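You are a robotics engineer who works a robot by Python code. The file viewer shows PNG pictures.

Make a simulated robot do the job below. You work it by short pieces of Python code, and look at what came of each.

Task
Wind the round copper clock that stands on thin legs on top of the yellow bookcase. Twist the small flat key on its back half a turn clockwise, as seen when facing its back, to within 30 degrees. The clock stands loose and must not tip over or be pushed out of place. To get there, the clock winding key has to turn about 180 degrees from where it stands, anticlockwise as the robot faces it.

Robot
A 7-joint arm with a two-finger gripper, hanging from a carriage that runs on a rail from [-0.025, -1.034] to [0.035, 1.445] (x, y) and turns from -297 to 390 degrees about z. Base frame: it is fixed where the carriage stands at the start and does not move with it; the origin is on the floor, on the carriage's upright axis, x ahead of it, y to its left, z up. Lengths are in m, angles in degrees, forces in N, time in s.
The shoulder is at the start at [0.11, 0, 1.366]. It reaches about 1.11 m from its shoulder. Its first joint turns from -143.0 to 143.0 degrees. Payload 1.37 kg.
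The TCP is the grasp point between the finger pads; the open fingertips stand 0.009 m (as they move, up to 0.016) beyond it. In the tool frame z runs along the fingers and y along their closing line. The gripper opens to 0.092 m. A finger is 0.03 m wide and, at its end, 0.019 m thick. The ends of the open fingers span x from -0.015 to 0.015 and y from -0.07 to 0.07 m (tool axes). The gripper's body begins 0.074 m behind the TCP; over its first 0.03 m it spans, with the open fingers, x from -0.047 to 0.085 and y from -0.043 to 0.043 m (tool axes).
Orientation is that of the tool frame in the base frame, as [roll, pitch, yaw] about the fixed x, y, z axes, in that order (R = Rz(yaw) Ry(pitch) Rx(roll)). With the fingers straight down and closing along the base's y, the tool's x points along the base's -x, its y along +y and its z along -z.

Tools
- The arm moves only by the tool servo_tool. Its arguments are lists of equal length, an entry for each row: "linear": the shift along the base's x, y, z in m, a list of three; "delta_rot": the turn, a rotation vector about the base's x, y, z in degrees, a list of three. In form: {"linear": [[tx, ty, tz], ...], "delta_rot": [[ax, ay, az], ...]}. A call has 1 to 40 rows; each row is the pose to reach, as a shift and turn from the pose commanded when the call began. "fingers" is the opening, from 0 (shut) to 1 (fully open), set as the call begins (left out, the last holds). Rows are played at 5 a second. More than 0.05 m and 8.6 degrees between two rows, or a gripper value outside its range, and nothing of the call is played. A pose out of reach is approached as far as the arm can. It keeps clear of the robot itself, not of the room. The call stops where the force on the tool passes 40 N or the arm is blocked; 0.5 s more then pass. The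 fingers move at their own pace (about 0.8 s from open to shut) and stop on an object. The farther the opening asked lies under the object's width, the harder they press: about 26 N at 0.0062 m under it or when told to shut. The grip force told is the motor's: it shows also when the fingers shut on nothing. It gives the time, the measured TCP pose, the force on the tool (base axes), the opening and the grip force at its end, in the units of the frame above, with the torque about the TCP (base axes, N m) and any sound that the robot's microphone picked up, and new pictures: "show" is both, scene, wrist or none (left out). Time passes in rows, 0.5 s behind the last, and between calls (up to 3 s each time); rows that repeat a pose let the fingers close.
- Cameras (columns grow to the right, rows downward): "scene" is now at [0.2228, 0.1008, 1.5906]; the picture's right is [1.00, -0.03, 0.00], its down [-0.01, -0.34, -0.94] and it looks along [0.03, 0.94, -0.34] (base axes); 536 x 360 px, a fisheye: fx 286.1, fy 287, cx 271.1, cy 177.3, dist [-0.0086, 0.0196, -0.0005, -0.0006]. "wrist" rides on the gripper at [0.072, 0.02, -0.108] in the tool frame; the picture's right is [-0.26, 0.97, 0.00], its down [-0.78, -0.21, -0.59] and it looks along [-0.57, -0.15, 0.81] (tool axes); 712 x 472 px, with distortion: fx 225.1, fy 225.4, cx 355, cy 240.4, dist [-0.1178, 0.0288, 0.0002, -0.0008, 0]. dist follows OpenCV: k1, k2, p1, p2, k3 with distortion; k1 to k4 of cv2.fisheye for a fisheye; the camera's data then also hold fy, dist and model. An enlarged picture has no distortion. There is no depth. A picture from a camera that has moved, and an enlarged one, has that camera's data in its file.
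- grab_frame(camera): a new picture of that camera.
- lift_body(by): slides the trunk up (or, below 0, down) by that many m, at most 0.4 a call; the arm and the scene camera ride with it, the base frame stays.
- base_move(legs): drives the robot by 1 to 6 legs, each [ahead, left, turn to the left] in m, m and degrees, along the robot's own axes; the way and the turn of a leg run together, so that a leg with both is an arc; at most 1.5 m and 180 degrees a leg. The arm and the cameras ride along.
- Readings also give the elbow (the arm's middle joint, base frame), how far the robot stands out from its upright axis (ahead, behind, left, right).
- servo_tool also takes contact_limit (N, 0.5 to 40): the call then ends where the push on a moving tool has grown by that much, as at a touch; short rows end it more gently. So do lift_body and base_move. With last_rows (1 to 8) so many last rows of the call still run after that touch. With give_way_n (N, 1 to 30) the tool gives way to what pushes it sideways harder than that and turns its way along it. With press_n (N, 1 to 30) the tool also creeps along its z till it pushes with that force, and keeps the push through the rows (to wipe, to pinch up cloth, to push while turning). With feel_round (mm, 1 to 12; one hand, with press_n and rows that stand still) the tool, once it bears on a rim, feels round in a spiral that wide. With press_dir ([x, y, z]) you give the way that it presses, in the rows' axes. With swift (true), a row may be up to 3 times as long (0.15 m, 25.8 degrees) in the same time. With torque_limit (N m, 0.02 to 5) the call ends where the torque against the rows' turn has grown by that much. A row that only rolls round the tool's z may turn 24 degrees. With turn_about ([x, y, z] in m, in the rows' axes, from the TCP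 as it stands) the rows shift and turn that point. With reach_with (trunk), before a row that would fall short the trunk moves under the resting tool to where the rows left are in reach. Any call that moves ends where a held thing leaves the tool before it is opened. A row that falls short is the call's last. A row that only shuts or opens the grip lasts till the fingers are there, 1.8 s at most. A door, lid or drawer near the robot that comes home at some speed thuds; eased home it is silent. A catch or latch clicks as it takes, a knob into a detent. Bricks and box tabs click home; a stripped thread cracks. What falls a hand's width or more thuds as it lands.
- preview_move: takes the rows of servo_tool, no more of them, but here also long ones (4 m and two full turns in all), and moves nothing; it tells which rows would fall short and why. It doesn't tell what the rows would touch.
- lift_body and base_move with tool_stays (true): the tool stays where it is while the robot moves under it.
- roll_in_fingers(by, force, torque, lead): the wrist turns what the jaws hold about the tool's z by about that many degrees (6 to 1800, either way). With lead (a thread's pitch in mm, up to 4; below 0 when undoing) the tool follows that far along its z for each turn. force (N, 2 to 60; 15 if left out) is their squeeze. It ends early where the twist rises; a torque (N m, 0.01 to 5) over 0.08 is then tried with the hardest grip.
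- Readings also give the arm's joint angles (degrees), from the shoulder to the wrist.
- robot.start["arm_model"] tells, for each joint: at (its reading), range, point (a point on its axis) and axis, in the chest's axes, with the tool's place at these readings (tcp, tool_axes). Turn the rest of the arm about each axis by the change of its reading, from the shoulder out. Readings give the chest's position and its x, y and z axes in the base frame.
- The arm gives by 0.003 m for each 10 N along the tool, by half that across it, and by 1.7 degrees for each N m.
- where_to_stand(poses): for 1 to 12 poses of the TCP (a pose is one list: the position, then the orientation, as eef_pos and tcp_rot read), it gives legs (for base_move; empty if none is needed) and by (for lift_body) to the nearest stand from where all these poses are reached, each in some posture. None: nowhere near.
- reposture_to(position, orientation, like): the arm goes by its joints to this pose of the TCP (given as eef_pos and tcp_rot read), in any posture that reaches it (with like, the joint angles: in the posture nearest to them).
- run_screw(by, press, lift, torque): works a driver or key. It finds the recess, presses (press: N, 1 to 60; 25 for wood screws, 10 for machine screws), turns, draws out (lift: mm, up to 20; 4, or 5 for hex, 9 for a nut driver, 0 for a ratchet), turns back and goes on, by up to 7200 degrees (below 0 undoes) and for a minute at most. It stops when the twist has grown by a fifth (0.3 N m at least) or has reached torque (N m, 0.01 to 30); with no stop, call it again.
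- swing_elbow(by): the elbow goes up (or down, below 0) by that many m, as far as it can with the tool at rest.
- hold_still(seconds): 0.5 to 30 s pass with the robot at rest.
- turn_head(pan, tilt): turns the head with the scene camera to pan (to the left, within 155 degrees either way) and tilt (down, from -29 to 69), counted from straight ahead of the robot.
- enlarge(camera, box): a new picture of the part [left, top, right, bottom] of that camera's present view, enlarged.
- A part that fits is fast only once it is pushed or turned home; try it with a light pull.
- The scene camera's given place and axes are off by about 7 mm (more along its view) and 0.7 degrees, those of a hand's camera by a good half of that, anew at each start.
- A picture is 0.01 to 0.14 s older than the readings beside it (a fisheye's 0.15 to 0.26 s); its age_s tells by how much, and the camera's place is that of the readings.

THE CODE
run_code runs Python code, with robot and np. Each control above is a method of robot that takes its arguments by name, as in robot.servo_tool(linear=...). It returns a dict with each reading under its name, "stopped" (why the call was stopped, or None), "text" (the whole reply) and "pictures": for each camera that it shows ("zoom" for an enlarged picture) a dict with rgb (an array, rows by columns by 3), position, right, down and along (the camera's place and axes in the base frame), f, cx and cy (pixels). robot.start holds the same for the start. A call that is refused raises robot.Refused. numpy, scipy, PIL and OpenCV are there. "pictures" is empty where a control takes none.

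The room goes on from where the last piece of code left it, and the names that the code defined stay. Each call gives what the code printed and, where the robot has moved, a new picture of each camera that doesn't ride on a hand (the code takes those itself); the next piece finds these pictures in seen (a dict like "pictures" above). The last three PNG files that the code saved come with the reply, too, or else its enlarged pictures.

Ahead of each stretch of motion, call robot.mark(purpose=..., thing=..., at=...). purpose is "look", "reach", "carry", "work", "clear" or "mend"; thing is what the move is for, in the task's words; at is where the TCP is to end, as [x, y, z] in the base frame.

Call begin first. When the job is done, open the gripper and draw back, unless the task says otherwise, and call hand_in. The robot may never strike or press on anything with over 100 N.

Request:
begin()

```text
The code runs in /workdir/runs/start0.
t: 0.0
eef_pos: [0.7184, 0.3468, 1.1497]
tcp_rot: [179.9, 0.0, 180.0]
force: [-1.0, 0.0, -0.3]
moment: [-0.02, 0.01, 0.02]
opening: 0.0916
grip_force: 0.0
joint angles: [-16.6, 37.4, -8.2, 1.6, 7.0, -39.2, 35.2]
elbow: [0.5365, 0.2189, 1.3687]
trunk travel left (down, up): [-0.438, 0.143]
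robot x, y, heading: [0.0017, 0.0002, 0.3]
stands out: [0.788, 0.14, 0.418, 0.1]
chest position: [-0.0004, -0.0, 1.2806]
chest axes: [[1.0, 0.0, 0.0], [0.0, 1.0, 0.0], [0.0, 0.0, 1.0]]
head pan, tilt: [88.4, 20.1]
at 0 s; pictures: scene
```

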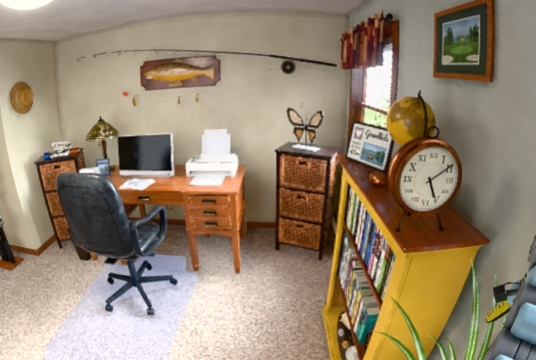

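```python
import json
s=robot.start
for k,v in s.items():
    if k not in('pictures','text'): print(k,v)
p=s['pictures']['scene']
print({k:v for k,v in p.items() if k!='rgb'})
r=robot.enlarge(camera='scene',box=[340,80,500,260])
print(r['text'])
r=robot.grab_frame(camera='wrist')
print(r['text'])
from PIL import Image
Image.fromarray(r['pictures']['wrist']['rgb']).save('w.png')
Image.fromarray(robot.enlarge(camera='scene',box=[340,80,500,260])['pictures']['zoom']['rgb']).save('z.png')
```

```text
stopped None
t 0.0
eef_pos [0.7184, 0.3468, 1.1497]
tcp_rot [179.9, 0.0, 180.0]
force [-1.0, 0.0, -0.3]
moment [-0.02, 0.01, 0.02]
opening 0.0916
grip_force 0.0
joint angles [-16.6, 37.4, -8.2, 1.6, 7.0, -39.2, 35.2]
elbow [0.5365, 0.2189, 1.3687]
trunk travel left (down, up) [-0.438, 0.143]
robot x, y, heading [0.0017, 0.0002, 0.3]
stands out [0.788, 0.14, 0.418, 0.1]
chest position [-0.0004, -0.0, 1.2806]
chest axes [[1.0, 0.0, 0.0], [0.0, 1.0, 0.0], [0.0, 0.0, 1.0]]
head pan, tilt [88.4, 20.1]
arm_model {'at': [-16.62, 37.43, -8.24, 1.57, 6.98, -39.19, 35.16], 'range': [[-141.0, 141.0], [-24.0, 37.0], [-36.0, 36.0], [-17.0, 37.0], [-164.0, 164.0], [-39.0, 39.0], [-172.0, 172.0]], 'point': [[0.11, 0.0, 0.085], [0.2128, 0.0307, -0.0719], [0.3303, 0.0759, -0.0204], [0.5357, 0.2178, 0.089], [0.5851, 0.2526, 0.1206], [0.719, 0.347, 0.0822], [0.719, 0.347, 0.0222]], 'axis': [[0.0, 0.0, -1.0], [0.8579, -2.8747, 0.0], [0.7273, 0.217, -1.8504], [2.1025, -3.3756, 0.4304], [0.7247, 0.5104, 0.4629], [1.7276, -2.4526, -0.0005], [0.0, 0.0002, -1.0]], 'slides': [False, False, False, False, False, False, False], 'tcp': [0.719, 0.347, -0.1308], 'tool_axes': [[-1.0, 0.0, 0.0], [0.0, 1.0, 0.0002], [0.0, 0.0002, -1.0]]}
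{'position': array([0.2228, 0.1008, 1.5906]), 'right': array([ 0.9996, -0.0278,  0.    ]), 'down': array([-0.0096, -0.3441, -0.9389]), 'along': array([ 0.0261,  0.9385, -0.3442]), 'f': 286.1, 'cx': 271.1, 'cy': 177.3, 'fy': 287.0, 'dist': array([-0.0086,  0.0196, -0.0005, -0.0006]), 'model': 'fisheye', 'age_s': 0.19}
2.23 times; it has an f, cx and cy of its own
taken
at 0 s; pictures: w.png, z.png
```

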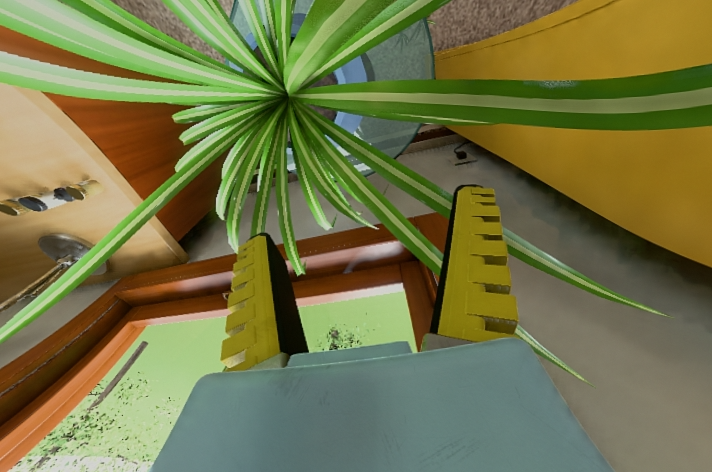

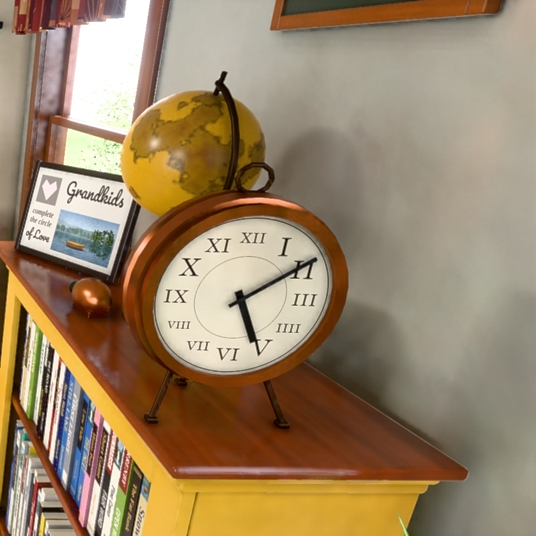

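```python
import cv2
from scipy.spatial.transform import Rotation as Rot
def cam(p): return {k:v for k,v in p.items() if k!='rgb'}
def ray(p,u,v):
    f=p['f'];fy=p.get('fy',f)
    K=np.array([[f,0,p['cx']],[0,fy,p['cy']],[0,0,1.]])
    pt=np.array([[[u,v]]],float)
    d=p.get('dist',None)
    if d is None: x,y=(u-p['cx'])/f,(v-p['cy'])/fy
    elif p.get('model')=='fisheye': x,y=cv2.fisheye.undistortPoints(pt,K,np.array(d,float))[0,0]
    else: x,y=cv2.undistortPointsIter(pt,K,np.array(d,float),None,None,(3,100,1e-9))[0,0]
    r=x*np.array(p['right'])+y*np.array(p['down'])+np.array(p['along'])
    return np.array(p['position'],float),r/np.linalg.norm(r)
def proj(p,P):
    P=np.atleast_2d(P)-np.array(p['position'])
    Q=np.stack([P@np.array(p['right']),P@np.array(p['down']),P@np.array(p['along'])],1)
    f=p['f'];fy=p.get('fy',f)
    K=np.array([[f,0,p['cx']],[0,fy,p['cy']],[0,0,1.]])
    d=p.get('dist',None)
    if d is None: return np.stack([f*Q[:,0]/Q[:,2]+p['cx'],fy*Q[:,1]/Q[:,2]+p['cy']],1)
    if p.get('model')=='fisheye': return cv2.fisheye.projectPoints(Q[None],np.zeros(3),np.zeros(3),K,np.array(d,float))[0][0]
    return cv2.projectPoints(Q,np.zeros(3),np.zeros(3),K,np.array(d,float))[0][:,0]
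def tri(rs):
    A=np.zeros((3,3));b=np.zeros(3)
    for o,d in rs:
        M=np.eye(3)-np.outer(d,d);A+=M;b+=M@o
    X=np.linalg.solve(A,b)
    return X,[round(float(np.linalg.norm(np.cross(X-o,d))),4) for o,d in rs]
def hit(r,ax,val):
    o,d=r;return o+d*(val-o[ax])/d[ax]
def save(p,n,s=1):
    im=Image.fromarray(p['rgb'])
    if s!=1: im=im.resize((int(im.width*s),int(im.height*s)),Image.LANCZOS)
    im.save(n)
def zoom(c,box,n=None,s=1):
    p=robot.enlarge(camera=c,box=box)['pictures']['zoom']
    if n: save(p,n,s)
    return p
S0=robot.grab_frame(camera='scene')['pictures']['scene']
W0=r['pictures']['wrist']
print(cam(W0))
Z0=zoom('scene',[340,80,500,260],'z0.png',2)
print(cam(Z0))
Z0b=zoom('scene',[330,170,536,360],'z0b.png',2)
save(S0,'s0.png',2)
```

```text
{'position': array([0.6474, 0.3662, 1.2582]), 'right': array([ 2.602e-01,  9.656e-01, -1.000e-04]), 'down': array([ 0.7804, -0.2103,  0.5889]), 'along': array([ 0.5686, -0.1533, -0.8082]), 'f': 225.1, 'cx': 355.0, 'cy': 240.4, 'fy': 225.4, 'dist': array([-0.1178,  0.0288,  0.0002, -0.0008,  0.    ]), 'model': 'radial', 'age_s': 0.033}
{'position': array([0.2228, 0.1008, 1.5906]), 'right': array([ 0.9996, -0.0278,  0.    ]), 'down': array([-0.0096, -0.3441, -0.9389]), 'along': array([ 0.0261,  0.9385, -0.3442]), 'f': 636.6, 'cx': -154.7, 'cy': 291.4, 'age_s': 0.19}
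at 0 s; pictures: z0.png, z0b.png, s0.png
```

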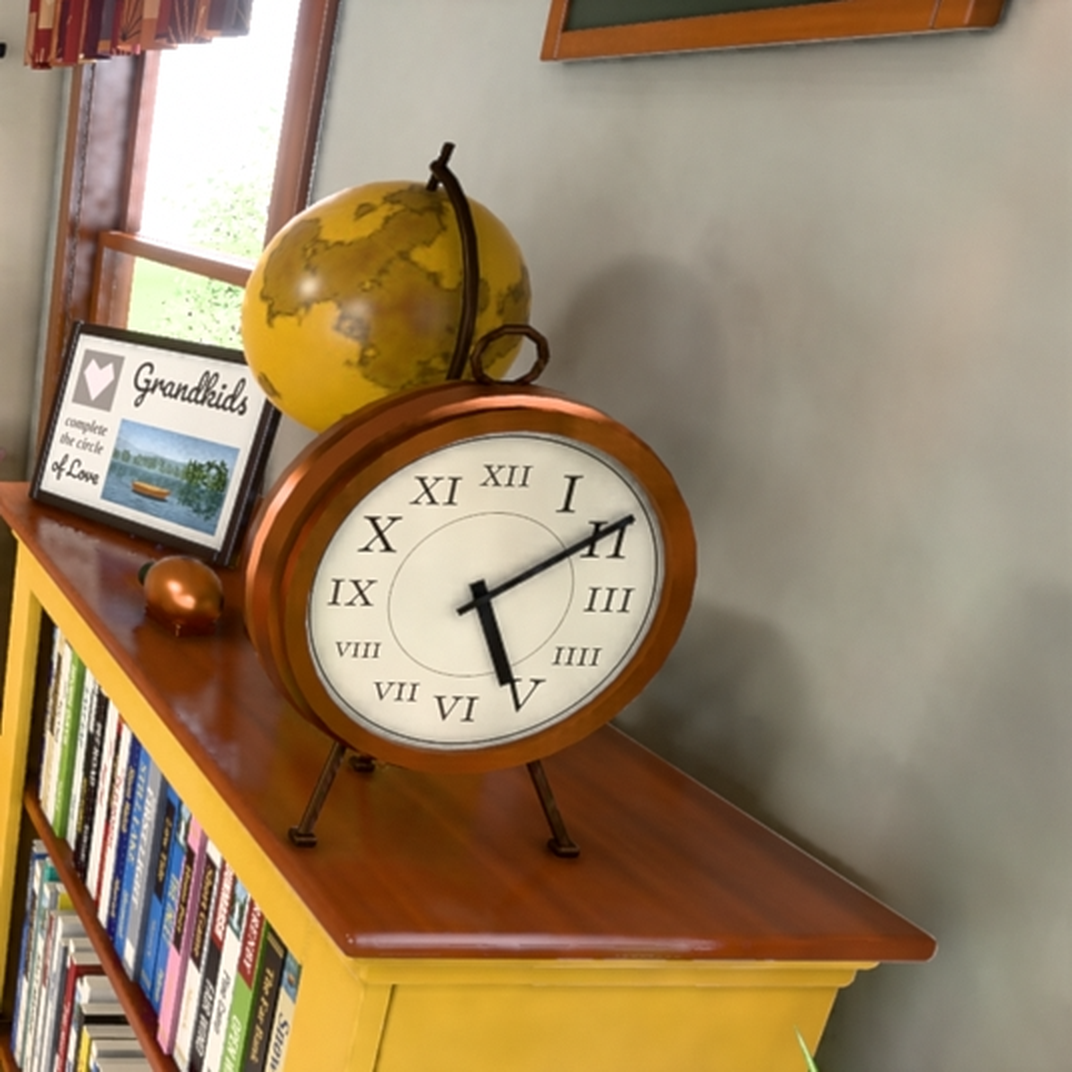

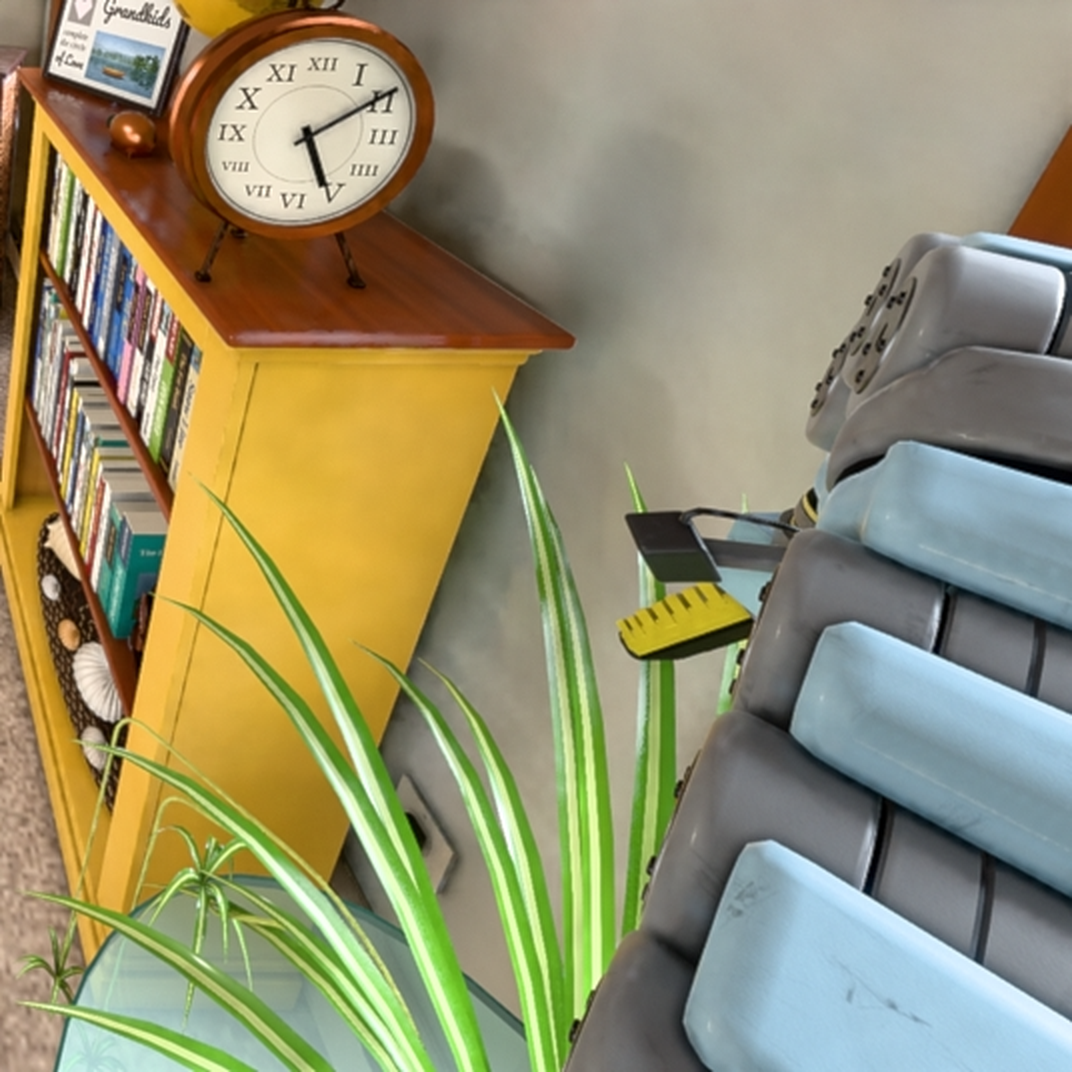

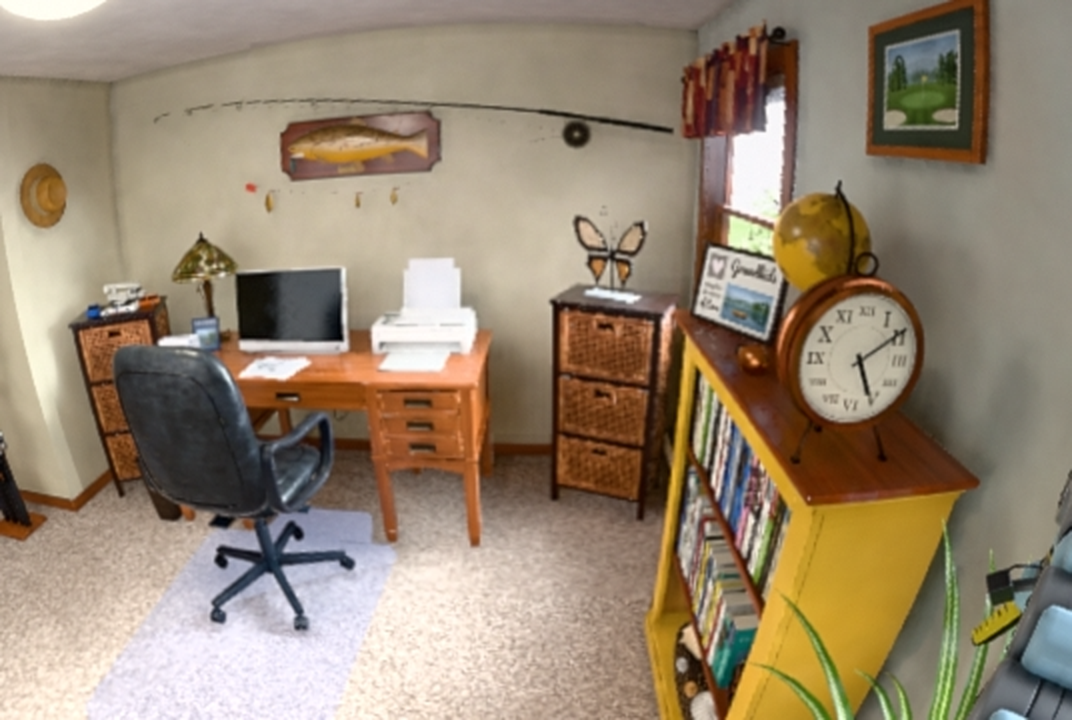

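```python
np.set_printoptions(precision=4,suppress=True)
print('outlet',tri([ray(Z0b,415/2,830/2),ray(W0,461,155)]))
for nm,rr in dict(nearfront=ray(Z0,345/2,938/2),nearback=ray(Z0,935/2,940/2),footL=ray(Z0,302/2,843/2),footR=ray(Z0,564/2,853/2),footB=ray(Z0,362/2,768/2),farfront=ray(S0,676/2,311/2),ball=ray(Z0,183/2,632/2),frameL=ray(Z0,32/2,498/2),frameR=ray(Z0,232/2,568/2)).items():
    print(nm,[hit(rr,2,z) for z in (1.1,1.15,1.2,1.25)])
print('floor',hit(ray(S0,648/2,690/2),2,0),hit(ray(S0,655/2,715/2),2,0))
print('floor far',hit(ray(S0,520/2,455/2),2,0),hit(ray(S0,641/2,518/2),2,0))
```

```text
outlet (array([0.9574, 0.6744, 0.4336]), [0.0129, 0.0129])
nearfront [array([0.6576, 0.7711, 1.1   ]), array([0.6133, 0.7028, 1.15  ]), array([0.569 , 0.6345, 1.2   ]), array([0.5247, 0.5662, 1.25  ])]
nearback [array([1.0305, 0.7587, 1.1   ]), array([0.9482, 0.6916, 1.15  ]), array([0.8659, 0.6246, 1.2   ]), array([0.7836, 0.5575, 1.25  ])]
footL [array([0.6842, 0.8831, 1.1   ]), array([0.6372, 0.8034, 1.15  ]), array([0.5901, 0.7236, 1.2   ]), array([0.5431, 0.6439, 1.25  ])]
footR [array([0.8635, 0.8649, 1.1   ]), array([0.7982, 0.787 , 1.15  ]), array([0.7329, 0.7091, 1.2   ]), array([0.6676, 0.6313, 1.25  ])]
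footB [array([0.7859, 0.9924, 1.1   ]), array([0.7285, 0.9016, 1.15  ]), array([0.6711, 0.8107, 1.2   ]), array([0.6137, 0.7198, 1.25  ])]
farfront [array([0.7028, 1.8337, 1.1   ]), array([0.6539, 1.6571, 1.15  ]), array([0.605 , 1.4805, 1.2   ]), array([0.5561, 1.3039, 1.25  ])]
ball [array([0.7544, 1.2799, 1.1   ]), array([0.7003, 1.1597, 1.15  ]), array([0.6461, 1.0396, 1.2   ]), array([0.5919, 0.9194, 1.25  ])]
frameL [array([0.7362, 1.7624, 1.1   ]), array([0.6839, 1.5931, 1.15  ]), array([0.6316, 1.4237, 1.2   ]), array([0.5793, 1.2544, 1.25  ])]
frameR [array([0.8871, 1.4708, 1.1   ]), array([0.8194, 1.3311, 1.15  ]), array([0.7517, 1.1915, 1.2   ]), array([0.684 , 1.0519, 1.25  ])]
floor [0.6014 1.2467 0.    ] [ 0.6072  1.1413 -0.    ]
floor far [0.1766 2.8401 0.    ] [0.7411 2.2275 0.    ]
at 0 s; pictures: none, as the robot has not moved
```

```python
robot.mark(purpose='look',thing='room beside the yellow bookcase',at=s['eef_pos'])
r=robot.turn_head(pan=-25,tilt=22)
print(r['text'])
S1=r['pictures']['scene'];save(S1,'s1.png',2);print(cam(S1))
am=s['arm_model']
def fk(q,allp=False):
    T=np.eye(4);pts=[]
    for i in range(7):
        a=np.array(am['axis'][i]);p0=np.array(am['point'][i])
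        pts.append(T[:3,:3]@p0+T[:3,3])
        R=Rot.from_rotvec(a*np.radians(q[i]-am['at'][i])).as_matrix()
        M=np.eye(4);M[:3,:3]=R;M[:3,3]=p0-R@p0
        T=T@M
    P=T[:3,:3]@np.array(am['tcp'])+T[:3,3]
    R=T[:3,:3]@np.array(am['tool_axes']).T
    return (P,R,np.array(pts)) if allp else (P,R)
def Rtool(z,x):
    z=np.array(z,float);z/=np.linalg.norm(z);x=np.array(x,float);x=x-z*(x@z);x/=np.linalg.norm(x)
    return np.stack([x,np.cross(z,x),z],1)
def rpy(R): return Rot.from_matrix(R).as_euler('xyz',degrees=True)
def Rm(e): return Rot.from_euler('xyz',e,degrees=True).as_matrix()
poses=[]
for x in ([0,0,1],[-1,0,0],[0,0,-1]):
    poses.append([0.725,0.88,1.32]+list(rpy(Rtool([-0.1,-1,0],x))))
poses.append([0.735,0.98,1.32]+list(rpy(Rtool([-0.1,-1,0],[0,0,1]))))
print(robot.where_to_stand(poses=[[float(a) for a in p] for p in poses])['text'])
```

```text
t: 2.3
eef_pos: [0.7184, 0.3469, 1.1496]
tcp_rot: [179.9, 0.0, 180.0]
force: [-0.1, -1.3, -0.4]
moment: [0.02, -0.03, 0.0]
opening: 0.0916
grip_force: 0.0
joint angles: [-16.6, 37.4, -8.2, 1.6, 7.0, -39.2, 35.2]
elbow: [0.5365, 0.2189, 1.3687]
trunk travel left (down, up): [-0.438, 0.143]
robot x, y, heading: [0.0017, 0.0002, 0.3]
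stands out: [0.788, 0.14, 0.418, 0.124]
chest position: [-0.0004, -0.0, 1.2805]
chest axes: [[1.0, 0.0, 0.0], [0.0, 1.0, 0.0], [0.0, 0.0, 1.0]]
head pan, tilt: [-25.0, 22.0]
{'position': array([ 0.311 , -0.0424,  1.5873]), 'right': array([-0.4221, -0.9065,  0.    ]), 'down': array([-0.3396,  0.1581, -0.9272]), 'along': array([ 0.8405, -0.3914, -0.3746]), 'f': 286.1, 'cx': 271.1, 'cy': 177.3, 'fy': 287.0, 'dist': array([-0.0086,  0.0196, -0.0005, -0.0006]), 'model': 'fisheye', 'age_s': 0.184}
solution.py:74: UserWarning: Gimbal lock detected. Setting third angle to zero since it is not possible to uniquely determine all angles.
legs: [[0.0227, 0.9493, 0.0]]
by: 0.0
at 2 s; pictures: scene, s1.png
```

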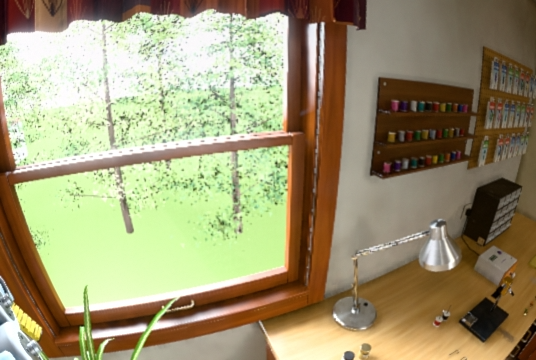

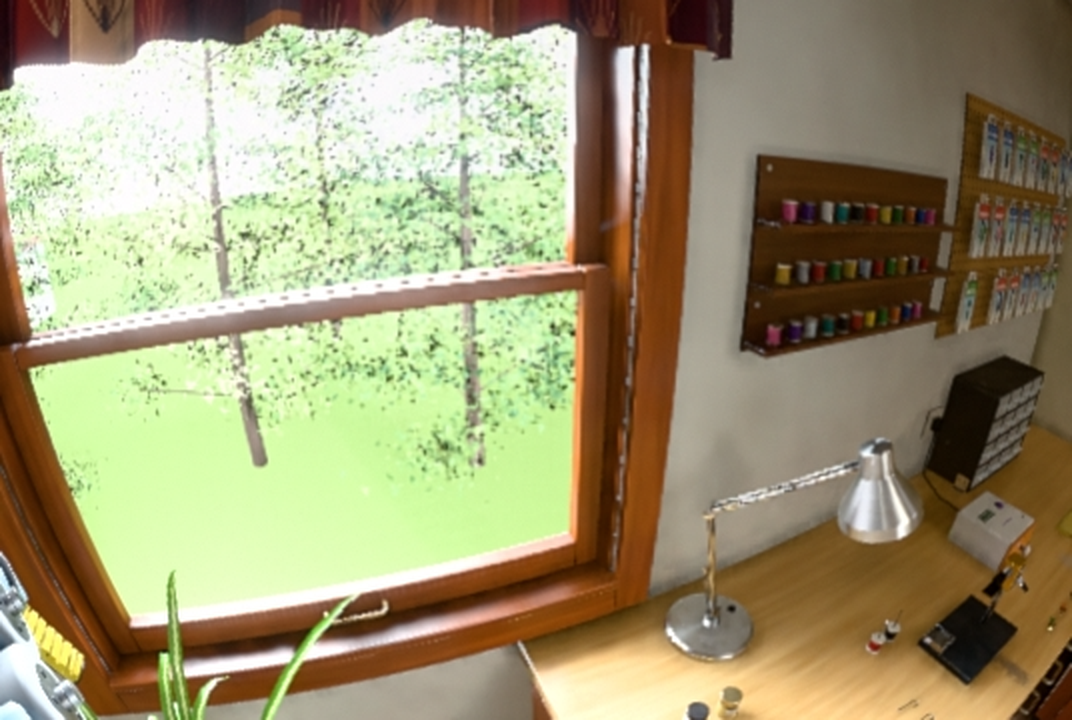

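```python
from scipy.optimize import least_squares
import warnings;warnings.filterwarnings('ignore')
lo=np.array(am['range'])[:,0];hi=np.array(am['range'])[:,1]
def ik(P,R,chest,head,q0):
    Rc=Rot.from_euler('z',head,degrees=True).as_matrix()
    Pl=Rc.T@(np.array(P)-chest);Rl=Rc.T@R
    def f(q):
        p,r=fk(q)
        return np.r_[(p-Pl)*100,Rot.from_matrix(r@Rl.T).as_rotvec()*30,0.05*((q-(lo+hi)/2)/((hi-lo)/2))**3]
    o=least_squares(f,np.clip(q0,lo+.01,hi-.01),bounds=(lo,hi))
    return o.x,np.linalg.norm(o.fun[:6]),(fk(o.x,True)[2]@Rc.T+chest)
print('lamp',tri([ray(S1,710/2,628/2),ray(W0,68,250)]))
rng=np.random.default_rng(0)
def sols(P,R,chest,head,n=12):
    out=[]
    for i in range(n):
        q,e,pts=ik(P,R,np.array(chest),head,rng.uniform(lo,hi) if i else np.array(am['at']))
        if e<0.05 and not any(np.abs(q-o[0]).max()<8 for o in out): out.append((q,pts))
    return out
for by in (0.95,1.15,1.3,1.43):
    print('base',by)
    for q,pts in sols([0.725,0.88,1.32],Rtool([-0.1,-1,0],[-1,0,0]),[0.024*by,by,1.28],0):
        print(q.round(0),pts[1].round(2),pts[3].round(2),pts[5].round(2))
for P in ([0.42,-0.3,1.4],[0.42,-0.45,1.4],[0.42,-0.6,1.4],[0.42,-0.75,1.4]):
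    print(P)
    for q,pts in sols(P,Rtool([0,-1,0],[0,0,1]),[0,0,1.28],0):
        print(q.round(0),pts[1].round(2),pts[3].round(2),pts[5].round(2))
```

```text
lamp (array([ 0.7939, -0.6062,  0.7738]), [0.0037, 0.0037])
base 0.95
[-41.  29.  15.  10. -98. -35. -36.] [0.21 1.02 1.21] [0.58 1.17 1.19] [0.75 1.09 1.32]
[ -5.  27.   3.  17.  85.  31. 119.] [0.24 0.96 1.21] [0.64 0.98 1.16] [0.75 1.09 1.32]
base 1.15
[ 19.  27.  -3.  17.  97.  28. 122.] [0.24 1.11 1.21] [0.63 1.01 1.15] [0.75 1.09 1.32]
base 1.3
[ -4.  28.  11.  13. -79. -28. -48.] [0.25 1.31 1.21] [0.64 1.24 1.19] [0.75 1.09 1.32]
[ 29.  27.   1.  13. 108.  24. 133.] [0.24 1.25 1.21] [0.59 1.06 1.16] [0.75 1.09 1.32]
base 1.43
[ 23.  30.  -1.   9. -81. -26. -38.] [0.24 1.39 1.21] [0.63 1.25 1.22] [0.75 1.09 1.32]
[ 32.  29.   6.   7. 108.  19. 149.] [0.24 1.37 1.21] [0.56 1.13 1.21] [0.75 1.09 1.32]
[  41.   36.   -1.   -7.   86.   19. -171.] [0.23 1.36 1.21] [0.53 1.13 1.35] [0.75 1.09 1.32]
[0.42, -0.3, 1.4]
[ 58.  31. -28.  30.  90.  31. -32.] [ 0.17 -0.09  1.21] [ 0.52 -0.21  1.24] [ 0.42 -0.09  1.4 ]
[  21.   37.  -27.   34. -121.  -24.  123.] [ 0.21 -0.04  1.21] [0.55 0.08 1.32] [ 0.42 -0.09  1.4 ]
[0.42, -0.45, 1.4]
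[ 73.  29. -24.  24. 116.  30.  -4.] [ 0.14 -0.1   1.21] [ 0.44 -0.35  1.21] [ 0.42 -0.24  1.4 ]
[ 41.  33. -22.  33. -96. -31. 132.] [ 0.19 -0.07  1.21] [ 0.57 -0.13  1.27] [ 0.42 -0.24  1.4 ]
[0.42, -0.6, 1.4]
[ 82.  28. -20.  17. 129.  23.  18.] [ 0.12 -0.11  1.21] [ 0.35 -0.42  1.19] [ 0.42 -0.39  1.4 ]
[0.42, -0.75, 1.4]
[  86.   31.  -26.   16.  -57.  -27. -160.] [ 0.12 -0.11  1.21] [ 0.36 -0.39  1.24] [ 0.42 -0.54  1.4 ]
[ 82.  30. -11.   8. 134.  15.  37.] [ 0.12 -0.11  1.21] [ 0.29 -0.47  1.23] [ 0.42 -0.54  1.4 ]
at 2 s; pictures: none, as the robot has not moved
```

```python
print('desk corner',tri([ray(S1,517/2,641/2),ray(W0,187,259)]))
def cur(r): return np.array(r['eef_pos']),Rm(r['tcp_rot'])
from scipy.spatial.transform import Slerp
def rows(P0,R0,way,v=0.035,w=6.5,ease=True,n=None):
    # way: list of (P,R); smooth spline through the way points
    from scipy.interpolate import PchipInterpolator
    Ps=np.array([P0]+[a for a,b in way]);Rs=Rot.from_matrix([R0]+[b for a,b in way])
    seg=np.array([max(np.linalg.norm(Ps[i+1]-Ps[i])/v,np.degrees((Rs[i+1]*Rs[i].inv()).magnitude())/w,0.01) for i in range(len(way))])
    T=np.r_[0,np.cumsum(seg)]
    n=n or int(np.ceil(T[-1]))+(2 if ease else 0)
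    sp=np.ones(n)
    if ease and n>=4: sp[0]=sp[-1]=.35;sp[1]=sp[-2]=.7
    ts=np.minimum(np.cumsum(sp)/sp.sum()*T[-1],T[-1])
    Pi=PchipInterpolator(T,Ps)(ts);Ri=Slerp(T,Rs)(ts)
    return dict(linear=(Pi-P0).round(5).tolist(),delta_rot=np.degrees((Ri*Rs[0].inv()).as_rotvec()).round(3).tolist())
for P,z in (([0.42,0.35,1.35],[0.1,-0.7,-0.7]),([0.42,0.45,1.33],[0.1,-0.6,-0.8]),([0.42,0.3,1.42],[0.2,-0.9,-0.4]),([0.42,0.25,1.45],[0.2,-1,0])):
    q,e,pts=ik(P,Rtool(z,[-1,0,0]),np.array([0,0,1.41]),0,np.array(am['at']))
    print(P,z,q.round(0),round(e,3),pts[3].round(2),pts[5].round(2))
for by in (0.95,1.05,1.15):
  for P in ([0.725,0.88,1.32],[0.735,0.97,1.32],[0.6,1.0,1.34],[0.48,1.1,1.36]):
    q,e,pts=ik(P,Rtool([-0.1,-1,0],[-1,0,0]),np.array([0.024*by,by,1.41]),0,np.array([-41,29,15,10,-98,-35,-36]))
    print(by,P,q.round(0),round(e,3),pts[3].round(2),pts[5].round(2))
```

```text
desk corner (array([ 0.9548, -0.2927,  0.7343]), [0.0084, 0.0084])
[0.42, 0.35, 1.35] [0.1, -0.7, -0.7] [-120.   37.   35.    4.  -76.  -39.   10.] 8.992 [0.16 0.4  1.43] [0.37 0.47 1.45]
[0.42, 0.45, 1.33] [0.1, -0.6, -0.8] [-107.   37.   26.    1.  -58.  -39.   31.] 9.397 [0.19 0.43 1.46] [0.37 0.56 1.43]
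[0.42, 0.3, 1.42] [0.2, -0.9, -0.4] [-122.   37.   35.    5.  -99.  -39.   -9.] 6.295 [0.15 0.4  1.43] [0.36 0.45 1.49]
[0.42, 0.25, 1.45] [0.2, -1, 0] [-117.   30.   36.    7. -104.  -39.  -30.] 2.39 [0.19 0.4  1.34] [0.37 0.45 1.46]
0.95 [0.725, 0.88, 1.32] [-53.  26.  23.   4. -84. -35. -10.] 0.0 [0.54 1.17 1.28] [0.75 1.09 1.32]
0.95 [0.735, 0.97, 1.32] [-51.  27.  17.   3. -88. -38.  -5.] 0.0 [0.54 1.23 1.3 ] [0.76 1.18 1.32]
0.95 [0.6, 1.0, 1.34] [ -35.   20.   -1.   20. -126.  -38.  -58.] 0.0 [0.5  1.24 1.15] [0.62 1.21 1.34]
0.95 [0.48, 1.1, 1.36] [ -43.   20.   -8.   21. -149.  -39.  -66.] 0.297 [0.41 1.33 1.15] [0.5  1.31 1.36]
1.05 [0.725, 0.88, 1.32] [-47.  25.  26.   7. -78. -32. -16.] 0.0 [0.56 1.2  1.26] [0.75 1.09 1.32]
1.05 [0.735, 0.97, 1.32] [-50.  26.  22.   4. -84. -34. -10.] 0.0 [0.55 1.27 1.28] [0.76 1.18 1.32]
1.05 [0.6, 1.0, 1.34] [ -24.   20.   -4.   23. -125.  -34.  -65.] 0.0 [0.54 1.28 1.14] [0.62 1.21 1.34]
1.05 [0.48, 1.1, 1.36] [ -44.   20.    1.   26. -138.  -34.  -79.] 0.0 [0.47 1.38 1.15] [0.5  1.31 1.36]
1.15 [0.725, 0.88, 1.32] [-34.  22.  24.  11. -72. -31. -28.] 0.0 [0.58 1.21 1.23] [0.75 1.09 1.32]
1.15 [0.735, 0.97, 1.32] [-44.  25.  25.   7. -79. -32. -16.] 0.0 [0.57 1.29 1.26] [0.76 1.18 1.32]
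1.15 [0.6, 1.0, 1.34] [ -11.   20.   -8.   26. -121.  -31.  -72.] 0.0 [0.57 1.32 1.15] [0.62 1.21 1.34]
1.15 [0.48, 1.1, 1.36] [ -35.   21.    1.   30. -129.  -29.  -94.] 0.0 [0.53 1.43 1.17] [0.5  1.31 1.36]
at 2 s; pictures: none, as the robot has not moved
```

```python
def ikc(P,R,chest,head,q0):
    Rc=Rot.from_euler('z',head,degrees=True).as_matrix()
    Pl=Rc.T@(np.array(P)-chest);Rl=Rc.T@R
    wq=np.array([1,3,2,4,1,3,1.])
    def f(q):
        p,r=fk(q)
        return np.r_[(p-Pl)*100,Rot.from_matrix(r@Rl.T).as_rotvec()*30,0.03*((q-(lo+hi)/2)/((hi-lo)/2))**5,0.01*(q-q0)*np.sqrt(wq)]
    o=least_squares(f,np.clip(q0,lo+.01,hi-.01),bounds=(lo,hi))
    return o.x,np.linalg.norm(o.fun[:6]),(fk(o.x,True)[2]@Rc.T+chest)
def sim(P0,R0,rw,chest,head,q,every=3):
    n=len(rw['linear'])
    for i,(l,d) in enumerate(zip(rw['linear'],rw['delta_rot'])):
        P=P0+l;R=Rot.from_rotvec(d,degrees=True).as_matrix()@R0
        q,e,pts=ikc(P,R,np.array(chest),head,q)
        if i%every==0 or i==n-1: print(i,P.round(2),q.round(0),round(e,2),'elb',pts[3].round(2),'wr',pts[5].round(2))
    return q
P0,R0=cur(r);P0=P0+[0,0,0.13]
Pt=np.array([0.43,-0.70,1.38]);Rt=Rtool([0.15,-0.95,-0.3],[-1,0,0])
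rw=rows(P0,R0,[([0.72,-0.05,1.36],Rtool([0.1,-0.5,-0.85],[-1,0,0])),([0.6,-0.45,1.39],Rtool([0.15,-0.85,-0.5],[-1,0,0])),(Pt,Rt)],v=0.042)
print(len(rw['linear']))
q=sim(P0,R0,rw,[0,0,1.41],0,np.array(am['at']))
P1=Pt+[0.035,1.44,0]
rw2=rows(P1,Rt,[([0.5,0.92,1.37],Rtool([0.1,-0.95,-0.3],[-1,0,0])),([0.62,0.96,1.34],Rtool([0.1,-1,-0.1],[-1,0,0])),([0.725,0.92,1.32],Rtool([-0.1,-1,0],[-1,0,0]))])
q2=sim(P1,Rt,rw2,[0.035,1.44,1.41],0,q,2)
print('lamp head',[hit(ray(S1,878/2,440/2),2,z) for z in (1.0,1.1,1.2,1.3)])
```

```text
29
0 [0.72 0.33 1.28] [-17.  37.  -8.   2.   5. -39.  34.] 1.86 elb [0.54 0.22 1.49] wr [0.73 0.34 1.48]
3 [0.72 0.22 1.31] [-56.  37.  20.   4. -30. -39.   1.] 4.37 elb [0.48 0.26 1.47] wr [0.71 0.27 1.49]
6 [0.72 0.1  1.34] [-59.  37.  25.   7. -45. -39. -18.] 4.06 elb [0.48 0.23 1.46] wr [0.7  0.18 1.51]
9 [ 0.72 -0.02  1.36] [-51.  37.  25.   8. -54. -39. -34.] 1.29 elb [0.51 0.18 1.46] wr [0.7  0.08 1.53]
12 [ 0.71 -0.14  1.37] [-44.  37.  26.   9. -57. -37. -46.] 0.0 elb [0.53 0.12 1.46] wr [ 0.69 -0.02  1.54]
15 [ 0.68 -0.27  1.38] [-40.  37.  30.  10. -56. -33. -58.] 0.0 elb [0.53 0.06 1.45] wr [ 0.65 -0.11  1.53]
18 [ 0.63 -0.38  1.39] [-34.  37.  34.  11. -49. -29. -69.] 0.0 elb [ 0.51 -0.02  1.43] wr [ 0.6  -0.21  1.51]
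21 [ 0.58 -0.49  1.39] [-24.  37.  36.  11. -40. -25. -77.] 0.43 elb [ 0.49 -0.1   1.43] wr [ 0.55 -0.31  1.49]
24 [ 0.51 -0.6   1.39] [-10.  37.  36.  10. -29. -22. -85.] 1.12 elb [ 0.46 -0.19  1.43] wr [ 0.49 -0.41  1.47]
27 [ 0.44 -0.69  1.38] [  4.  37.  36.   8. -15. -18. -96.] 0.98 elb [ 0.4  -0.27  1.43] wr [ 0.42 -0.49  1.45]
28 [ 0.43 -0.7   1.38] [  6.  37.  36.   7. -13. -17. -97.] 0.88 elb [ 0.39 -0.28  1.43] wr [ 0.41 -0.5   1.45]
0 [0.47 0.76 1.38] [  4.  37.  36.   8. -16. -18. -95.] 1.79 elb [0.43 1.17 1.43] wr [0.45 0.95 1.45]
2 [0.47 0.82 1.38] [ -5.  37.  36.   9. -32. -20. -84.] 5.18 elb [0.47 1.22 1.43] wr [0.49 1.   1.46]
4 [0.48 0.89 1.37] [-14.  37.  36.   8. -46. -20. -74.] 7.2 elb [0.51 1.27 1.43] wr [0.53 1.06 1.47]
6 [0.51 0.93 1.37] [-21.  37.  36.   6. -61. -18. -56.] 7.48 elb [0.52 1.32 1.43] wr [0.57 1.1  1.44]
8 [0.57 0.95 1.35] [-26.  37.  36.  -1. -90. -15. -17.] 4.74 elb [0.53 1.35 1.43] wr [0.59 1.14 1.4 ]
10 [0.63 0.96 1.34] [-29.  32.  36.  -1. -91. -15.  -1.] 0.28 elb [0.55 1.38 1.37] wr [0.62 1.17 1.36]
12 [0.69 0.94 1.33] [-14.  29.  24.  -0. -88. -19.   2.] 0.01 elb [0.6  1.35 1.34] wr [0.7  1.15 1.33]
14 [0.72 0.92 1.32] [ -1.  29.  15.   0. -89. -22.   2.] 0.0 elb [0.63 1.32 1.32] wr [0.75 1.13 1.32]
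lamp head [array([ 0.8618, -1.1158,  1.    ]), array([ 0.768, -0.933,  1.1  ]), array([ 0.6742, -0.7503,  1.2   ]), array([ 0.5804, -0.5675,  1.3   ])]
at 2 s; pictures: none, as the robot has not moved
```

```python
def ik3(P,R,chest,head,q0,j3):
    Rc=Rot.from_euler('z',head,degrees=True).as_matrix()
    Pl=Rc.T@(np.array(P)-chest);Rl=Rc.T@R
    def f(q):
        p,r=fk(q)
        return np.r_[(p-Pl)*100,Rot.from_matrix(r@Rl.T).as_rotvec()*30,0.1*(q[2]-j3)]
    o=least_squares(f,np.clip(q0,lo+.01,hi-.01),bounds=(lo,hi))
    return o.x,np.linalg.norm(o.fun[:6]),(fk(o.x,True)[2]@Rc.T+chest)
ch=np.array([0.035,1.44,1.41])
for P,z in (([0.46,0.85,1.36],[0.1,-1,-0.2]),([0.47,0.93,1.36],[0.1,-1,-0.2]),([0.6,0.96,1.34],[0.1,-1,-0.1]),([0.725,0.92,1.32],[-0.1,-1,0])):
    print(P)
    for j3 in (-25,-12,0,12):
        q,e,pts=ik3(P,Rtool(z,[-1,0,0]),ch,0,np.array([55,27,-10,15,-60,-28,-60.]),j3)
        print('  ',q.round(0),round(e,2),pts[2].round(2),pts[3].round(2),pts[4].round(2),pts[5].round(2))
```

```text
[0.46, 0.85, 1.36]
   [  61.   24.  -25.   32.  -72.  -32. -119.] 0.0 [0.27 1.24 1.29] [0.53 1.19 1.25] [0.5  1.18 1.3 ] [0.44 1.06 1.4 ]
   [  51.   23.  -12.   34.  -61.  -36. -117.] 0.0 [0.3  1.26 1.29] [0.53 1.15 1.22] [0.5  1.15 1.28] [0.44 1.06 1.4 ]
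   [  45.   23.   -2.   34.  -50.  -39. -109.] 0.1 [0.32 1.28 1.29] [0.51 1.11 1.2 ] [0.49 1.13 1.26] [0.44 1.06 1.4 ]
   [  44.   22.   -0.   34.  -47.  -39. -106.] 0.56 [0.32 1.29 1.29] [0.5  1.11 1.19] [0.49 1.13 1.25] [0.44 1.06 1.4 ]
[0.47, 0.93, 1.36]
   [  49.   26.  -25.   36.  -87.  -32. -134.] 0.0 [0.31 1.27 1.31] [0.58 1.27 1.28] [0.53 1.26 1.33] [0.45 1.14 1.4 ]
   [  40.   25.  -12.   36.  -77.  -36. -132.] 0.0 [0.33 1.29 1.3 ] [0.59 1.22 1.25] [0.55 1.23 1.3 ] [0.45 1.14 1.4 ]
   [  35.   24.   -4.   36.  -69.  -39. -126.] 0.12 [0.34 1.31 1.3 ] [0.58 1.19 1.23] [0.54 1.21 1.28] [0.45 1.14 1.4 ]
   [  34.   24.   -3.   36.  -68.  -39. -124.] 0.46 [0.35 1.32 1.3 ] [0.58 1.19 1.22] [0.54 1.21 1.28] [0.45 1.14 1.4 ]
[0.6, 0.96, 1.34]
   [ 42.  21. -25.  28. -88. -26. -97.] 0.0 [0.32 1.29 1.28] [0.58 1.34 1.21] [0.58 1.32 1.28] [0.58 1.17 1.36]
   [  31.   22.  -12.   30.  -75.  -29. -100.] 0.0 [0.35 1.33 1.28] [0.6  1.31 1.18] [0.59 1.3  1.25] [0.58 1.17 1.36]
   [ 22.  21.  -0.  31. -63. -33. -95.] 0.0 [0.36 1.36 1.28] [0.59 1.27 1.16] [0.58 1.28 1.23] [0.58 1.17 1.36]
   [ 14.  20.  12.  31. -49. -36. -84.] 0.0 [0.36 1.4  1.27] [0.55 1.24 1.15] [0.56 1.25 1.22] [0.58 1.17 1.36]
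[0.725, 0.92, 1.32]
   [  51.   25.  -25.    7. -103.  -30.  -18.] 0.0 [0.3  1.26 1.3 ] [0.57 1.26 1.26] [0.64 1.25 1.28] [0.75 1.13 1.32]
   [ 33.  24. -12.  12. -94. -27. -32.] 0.0 [0.35 1.32 1.29] [0.61 1.28 1.23] [0.66 1.27 1.26] [0.75 1.13 1.32]
   [ 19.  24.  -0.  13. -83. -26. -35.] 0.0 [0.37 1.37 1.3 ] [0.62 1.29 1.22] [0.67 1.27 1.26] [0.75 1.13 1.32]
   [  3.  26.  12.   8. -77. -24. -22.] 0.0 [0.38 1.44 1.31] [0.62 1.31 1.26] [0.68 1.28 1.29] [0.75 1.13 1.32]
at 2 s; pictures: none, as the robot has not moved
```

```python
Pt=np.array([0.41,-0.64,1.39]);Rt=Rtool([0.1,-1,-0.2],[-1,0,0])
qt,e,pts=ik3(Pt,Rt,np.array([0,0,1.41]),0,np.array([55,27,-10,15,-60,-28,-60.]),-14)
print(qt.round(0),e,pts.round(2))
robot.mark(purpose='reach',thing='clock winding key',at=[0.718,0.347,1.28])
r=robot.lift_body(by=0.13)
print(r['text'])
P0,R0=cur(r);ch=np.array(r['chest position']);q0=np.array(r['joint angles'])
way=[]
for t in np.linspace(0,1,9)[1:]:
    p,R=fk(q0+(qt-q0)*t);way.append((p+ch,R));print((p+ch).round(3),R[:,2].round(2),R[:,0].round(2))
rw=rows(P0,R0,way,v=0.043,w=7.5)
print(len(rw['linear']),robot.preview_move(**rw)['text'])
```

```text
[  60.   24.  -14.   31.  -55.  -36. -111.] 1.0077959271193583e-10 [[ 0.11  0.    1.5 ]
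 [ 0.16 -0.09  1.34]
 [ 0.24 -0.2   1.3 ]
 [ 0.46 -0.34  1.24]
 [ 0.44 -0.33  1.3 ]
 [ 0.39 -0.43  1.43]
 [ 0.4  -0.49  1.42]]
t: 4.5
eef_pos: [0.7191, 0.3472, 1.2795]
tcp_rot: [180.0, 0.0, 180.0]
force: [-0.5, -0.5, 0.4]
moment: [0.0, -0.03, 0.0]
opening: 0.0916
grip_force: 0.1
joint angles: [-16.5, 37.4, -8.3, 1.6, 6.9, -39.2, 35.2]
elbow: [0.5382, 0.2185, 1.503]
trunk travel left (down, up): [-0.568, 0.013]
robot x, y, heading: [0.0017, 0.0002, 0.3]
stands out: [0.788, 0.14, 0.418, 0.124]
chest position: [0.0011, -0.0006, 1.4126]
chest axes: [[1.0, 0.0, 0.0], [0.0, 1.0, 0.0], [0.0, 0.0, 1.0]]
head pan, tilt: [-25.0, 22.0]
[0.827 0.24  1.295] [ 0.22 -0.01 -0.97] [-0.97 -0.13 -0.22]
[0.9   0.107 1.318] [ 0.42 -0.09 -0.9 ] [-0.89 -0.25 -0.39]
[ 0.931 -0.044  1.347] [ 0.57 -0.21 -0.79] [-0.8  -0.36 -0.48]
[ 0.914 -0.203  1.377] [ 0.65 -0.38 -0.66] [-0.75 -0.45 -0.48]
[ 0.848 -0.356  1.401] [ 0.63 -0.58 -0.52] [-0.77 -0.49 -0.4 ]
[ 0.735 -0.489  1.415] [ 0.53 -0.76 -0.38] [-0.85 -0.45 -0.28]
[ 0.584 -0.587  1.414] [ 0.34 -0.9  -0.27] [-0.94 -0.31 -0.15]
[ 0.411 -0.641  1.393] [ 0.1  -0.98 -0.2 ] [-1.   -0.1  -0.02]
33 every row is in reach
at 4 s; pictures: scene
```

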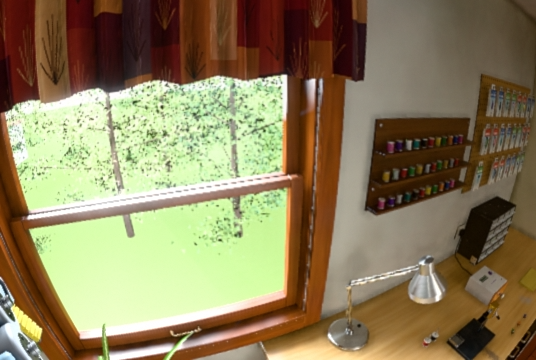

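```python
S2=seen['scene']
print('lamp head',tri([ray(S1,878/2,440/2),ray(S2,426,257)]))
way=[([0.74,0.15,1.28],Rtool([0.22,-0.2,-0.95],[-1,0,0])),([0.70,-0.15,1.31],Rtool([0.33,-0.55,-0.75],[-1,0,0])),([0.58,-0.43,1.36],Rtool([0.3,-0.85,-0.45],[-1,0,0])),(Pt,Rt)]
rw=rows(P0,R0,way,v=0.043,w=7.5)
print(len(rw['linear']),robot.preview_move(**rw))
q=q0
for i,(l,d) in enumerate(zip(rw['linear'],rw['delta_rot'])):
    q,e,pts=ik3(P0+l,Rot.from_rotvec(d,degrees=True).as_matrix()@R0,ch,0,q,-10)
    if i%3==0: print((P0+l).round(2),q.round(0),round(e,2),pts[3].round(2))
```

```text
lamp head (array([ 0.6613, -0.72  ,  1.2161]), [0.0023, 0.0023])
28 {'stopped': None, 'text': 'would fall short: row 2, 3, 4, 5, 6, 7, 8, 9, 10, 11, 12, 13, 14, 15, 16, 17, 18, 19, 20, 21, 22, 23, 24, 25, 26, 27, 28 (row 2: joint 2, 6 at its end (1 is at the shoulder); short by 0.01 m and 1.0 degrees; another posture of the arm reaches the last pose; with reach_with the robot looks for a place from which the rows are in reach)', 'would fall short': 'row 2, 3, 4, 5, 6, 7, 8, 9, 10, 11, 12, 13, 14, 15, 16, 17, 18, 19, 20, 21, 22, 23, 24, 25, 26, 27, 28 (row 2: joint 2, 6 at its end (1 is at the shoulder); short by 0.01 m and 1.0 degrees; another posture of the arm reaches the last pose; with reach_with the robot looks for a place from which the rows are in reach)', 'pictures': {}}
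[0.72 0.33 1.28] [-12.  37. -11.   2.   7. -39.  36.] 1.17 [0.54 0.21 1.49]
[0.74 0.22 1.28] [ 13.  37. -25.   4.   6. -39.  36.] 3.19 [0.55 0.12 1.46]
[0.74 0.1  1.28] [ 36.  37. -35.   6.  -1. -39.  31.] 4.72 [0.52 0.03 1.43]
[ 0.72 -0.03  1.29] [ 44.  37. -36.   6. -11. -39.  18.] 7.05 [ 0.52 -0.02  1.43]
[ 0.7  -0.15  1.31] [ 53.  37. -36.   6. -20. -39.   4.] 9.06 [ 0.51 -0.08  1.43]
[ 0.66 -0.26  1.33] [ 62.  37. -36.   7. -27. -39. -10.] 10.3 [ 0.49 -0.15  1.43]
[ 0.61 -0.38  1.35] [ 74.  37. -36.   9. -32. -39. -26.] 11.51 [ 0.46 -0.22  1.43]
[ 0.55 -0.48  1.37] [  37.   26.  -14.   32.  -75.  -39. -112.] 0.13 [ 0.57 -0.18  1.27]
[ 0.47 -0.58  1.38] [  48.   25.  -10.   32.  -60.  -39. -112.] 0.0 [ 0.52 -0.29  1.25]
[ 0.41 -0.64  1.39] [  57.   24.  -10.   32.  -51.  -37. -109.] 0.0 [ 0.46 -0.35  1.23]
at 4 s; pictures: scene
```

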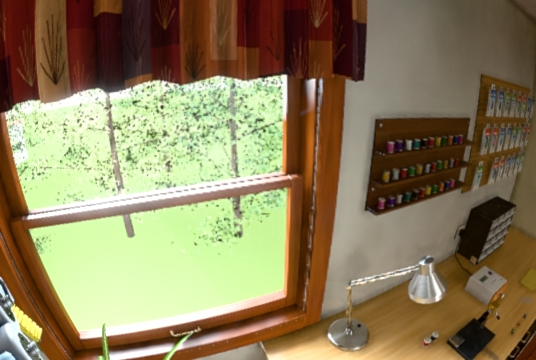

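```python
N=14
wq=np.array([1.5,3,2,4,0.7,2,0.5])
def unpack(x): return np.vstack([q0,x.reshape(-1,7),qt])
def cost(x):
    Q=unpack(x);res=[(np.diff(Q,axis=0)*wq).ravel()*0.1,(np.diff(Q,2,axis=0)*wq).ravel()*0.25]
    Ps=[]
    for q in Q:
        p,R,pts=fk(q,True);p=p+ch;pts=pts+ch;Ps.append(p)
        res.append([300*max(0,p[0]-0.81),300*max(0,pts[5,0]-0.80),300*max(0,1.275-p[2]),300*max(0,1.24-pts[3,2])])
    res.append(np.diff(Ps,axis=0).ravel()*20)
    return np.concatenate(res)
x0=np.clip(np.array([q0+(qt-q0)*t for t in np.linspace(0,1,N+1)[1:-1]]),lo+.6,hi-.6)
o=least_squares(cost,x0.ravel(),bounds=(np.tile(lo+.5,N-1),np.tile(hi-.5,N-1)),max_nfev=30)
Q=unpack(o.x);way=[]
for q in Q[1:]:
    p,R,pts=fk(q,True);way.append((p+ch,R));print(q.round(0),(p+ch).round(3),R[:,2].round(2),R[:,0].round(2),(pts[3]+ch).round(2),(pts[5]+ch).round(2))
rw=rows(P0,R0,way,v=0.043,w=7.5)
print(len(rw['linear']),robot.preview_move(**rw)['text'])
```

```text
[-10.  36. -12.   3.  -6. -38.  25.] [0.783 0.27  1.273] [ 0.17 -0.16 -0.97] [-0.98 -0.09 -0.15] [0.55 0.2  1.48] [0.75 0.3  1.48]
[ -3.  36. -15.   2. -15. -38.  14.] [0.806 0.191 1.275] [ 0.21 -0.34 -0.92] [-0.97 -0.21 -0.14] [0.56 0.17 1.47] [0.76 0.26 1.47]
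[  4.  36. -18.   1. -22. -38.   4.] [0.811 0.108 1.275] [ 0.18 -0.5  -0.85] [-0.95 -0.3  -0.03] [0.56 0.14 1.47] [0.77 0.21 1.46]
[ 11.  36. -20.   1. -28. -38.  -6.] [0.81  0.018 1.275] [ 0.13 -0.61 -0.78] [-0.93 -0.35  0.12] [0.57 0.1  1.46] [0.78 0.15 1.44]
[ 19.  36. -22.   1. -33. -38. -17.] [ 0.81  -0.073  1.282] [ 0.08 -0.69 -0.72] [-0.9  -0.35  0.24] [0.57 0.05 1.46] [0.79 0.07 1.44]
[ 26.  35. -23.   2. -39. -38. -27.] [ 0.81  -0.162  1.296] [ 0.05 -0.73 -0.68] [-0.88 -0.35  0.31] [ 0.58 -0.    1.44] [ 0.8  -0.01  1.44]
[ 32.  34. -22.   4. -44. -38. -38.] [ 0.808 -0.246  1.311] [ 0.04 -0.75 -0.66] [-0.88 -0.34  0.33] [ 0.58 -0.06  1.43] [ 0.8  -0.09  1.45]
[ 37.  33. -22.   7. -49. -38. -48.] [ 0.795 -0.328  1.327] [ 0.05 -0.76 -0.65] [-0.89 -0.32  0.31] [ 0.58 -0.11  1.41] [ 0.78 -0.17  1.47]
[ 42.  32. -21.  10. -54. -38. -59.] [ 0.766 -0.407  1.342] [ 0.07 -0.76 -0.64] [-0.92 -0.3   0.26] [ 0.57 -0.16  1.38] [ 0.75 -0.24  1.48]
[ 46.  30. -19.  14. -57. -38. -69.] [ 0.72  -0.478  1.355] [ 0.1  -0.77 -0.63] [-0.94 -0.27  0.19] [ 0.56 -0.2   1.35] [ 0.7  -0.31  1.49]
[ 50.  29. -18.  19. -58. -38. -80.] [ 0.659 -0.539  1.366] [ 0.13 -0.8  -0.58] [-0.96 -0.24  0.11] [ 0.54 -0.24  1.33] [ 0.63 -0.37  1.49]
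[ 53.  27. -17.  23. -58. -38. -90.] [ 0.587 -0.589  1.375] [ 0.16 -0.85 -0.5 ] [-0.98 -0.21  0.04] [ 0.52 -0.28  1.3 ] [ 0.55 -0.41  1.48]
[  57.   26.  -15.   27.  -57.  -37. -100.] [ 0.505 -0.624  1.384] [ 0.16 -0.92 -0.37] [-0.99 -0.17 -0.01] [ 0.49 -0.31  1.27] [ 0.47 -0.43  1.46]
[  60.   24.  -14.   31.  -55.  -36. -111.] [ 0.411 -0.641  1.393] [ 0.1  -0.98 -0.2 ] [-1.   -0.1  -0.02] [ 0.46 -0.34  1.24] [ 0.39 -0.43  1.43]
31 every row is in reach
at 4 s; pictures: scene
```

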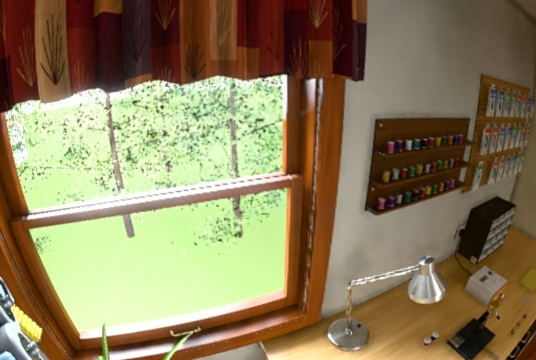

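```python
robot.mark(purpose='reach',thing='clock winding key',at=Pt.tolist())
r=robot.servo_tool(**rw,fingers=0.4,show='wrist')
print(r['text'])
save(r['pictures']['wrist'],'w.png')
```

```text
t: 11.1
eef_pos: [0.4144, -0.6434, 1.3925]
tcp_rot: [-101.5, 1.1, -174.3]
force: [0.3, -0.6, -0.3]
moment: [-0.01, -0.05, 0.03]
opening: 0.0375
grip_force: 3.3
joint angles: [70.1, 17.3, -29.3, 26.7, -67.1, -23.4, -96.5]
elbow: [0.4003, -0.2429, 1.2738]
joints allow a turn about the tool's z of: [260.0, -120.0]
trunk travel left (down, up): [-0.568, 0.013]
robot x, y, heading: [0.0017, 0.0002, 0.3]
stands out: [0.468, 0.14, 0.1, 0.667]
chest position: [-0.0001, 0.0007, 1.4097]
chest axes: [[1.0, 0.0, 0.0], [0.0, 1.0, 0.0], [0.0, 0.0, 1.0]]
head pan, tilt: [-25.0, 22.0]
at 11 s; pictures: scene, w.png
```

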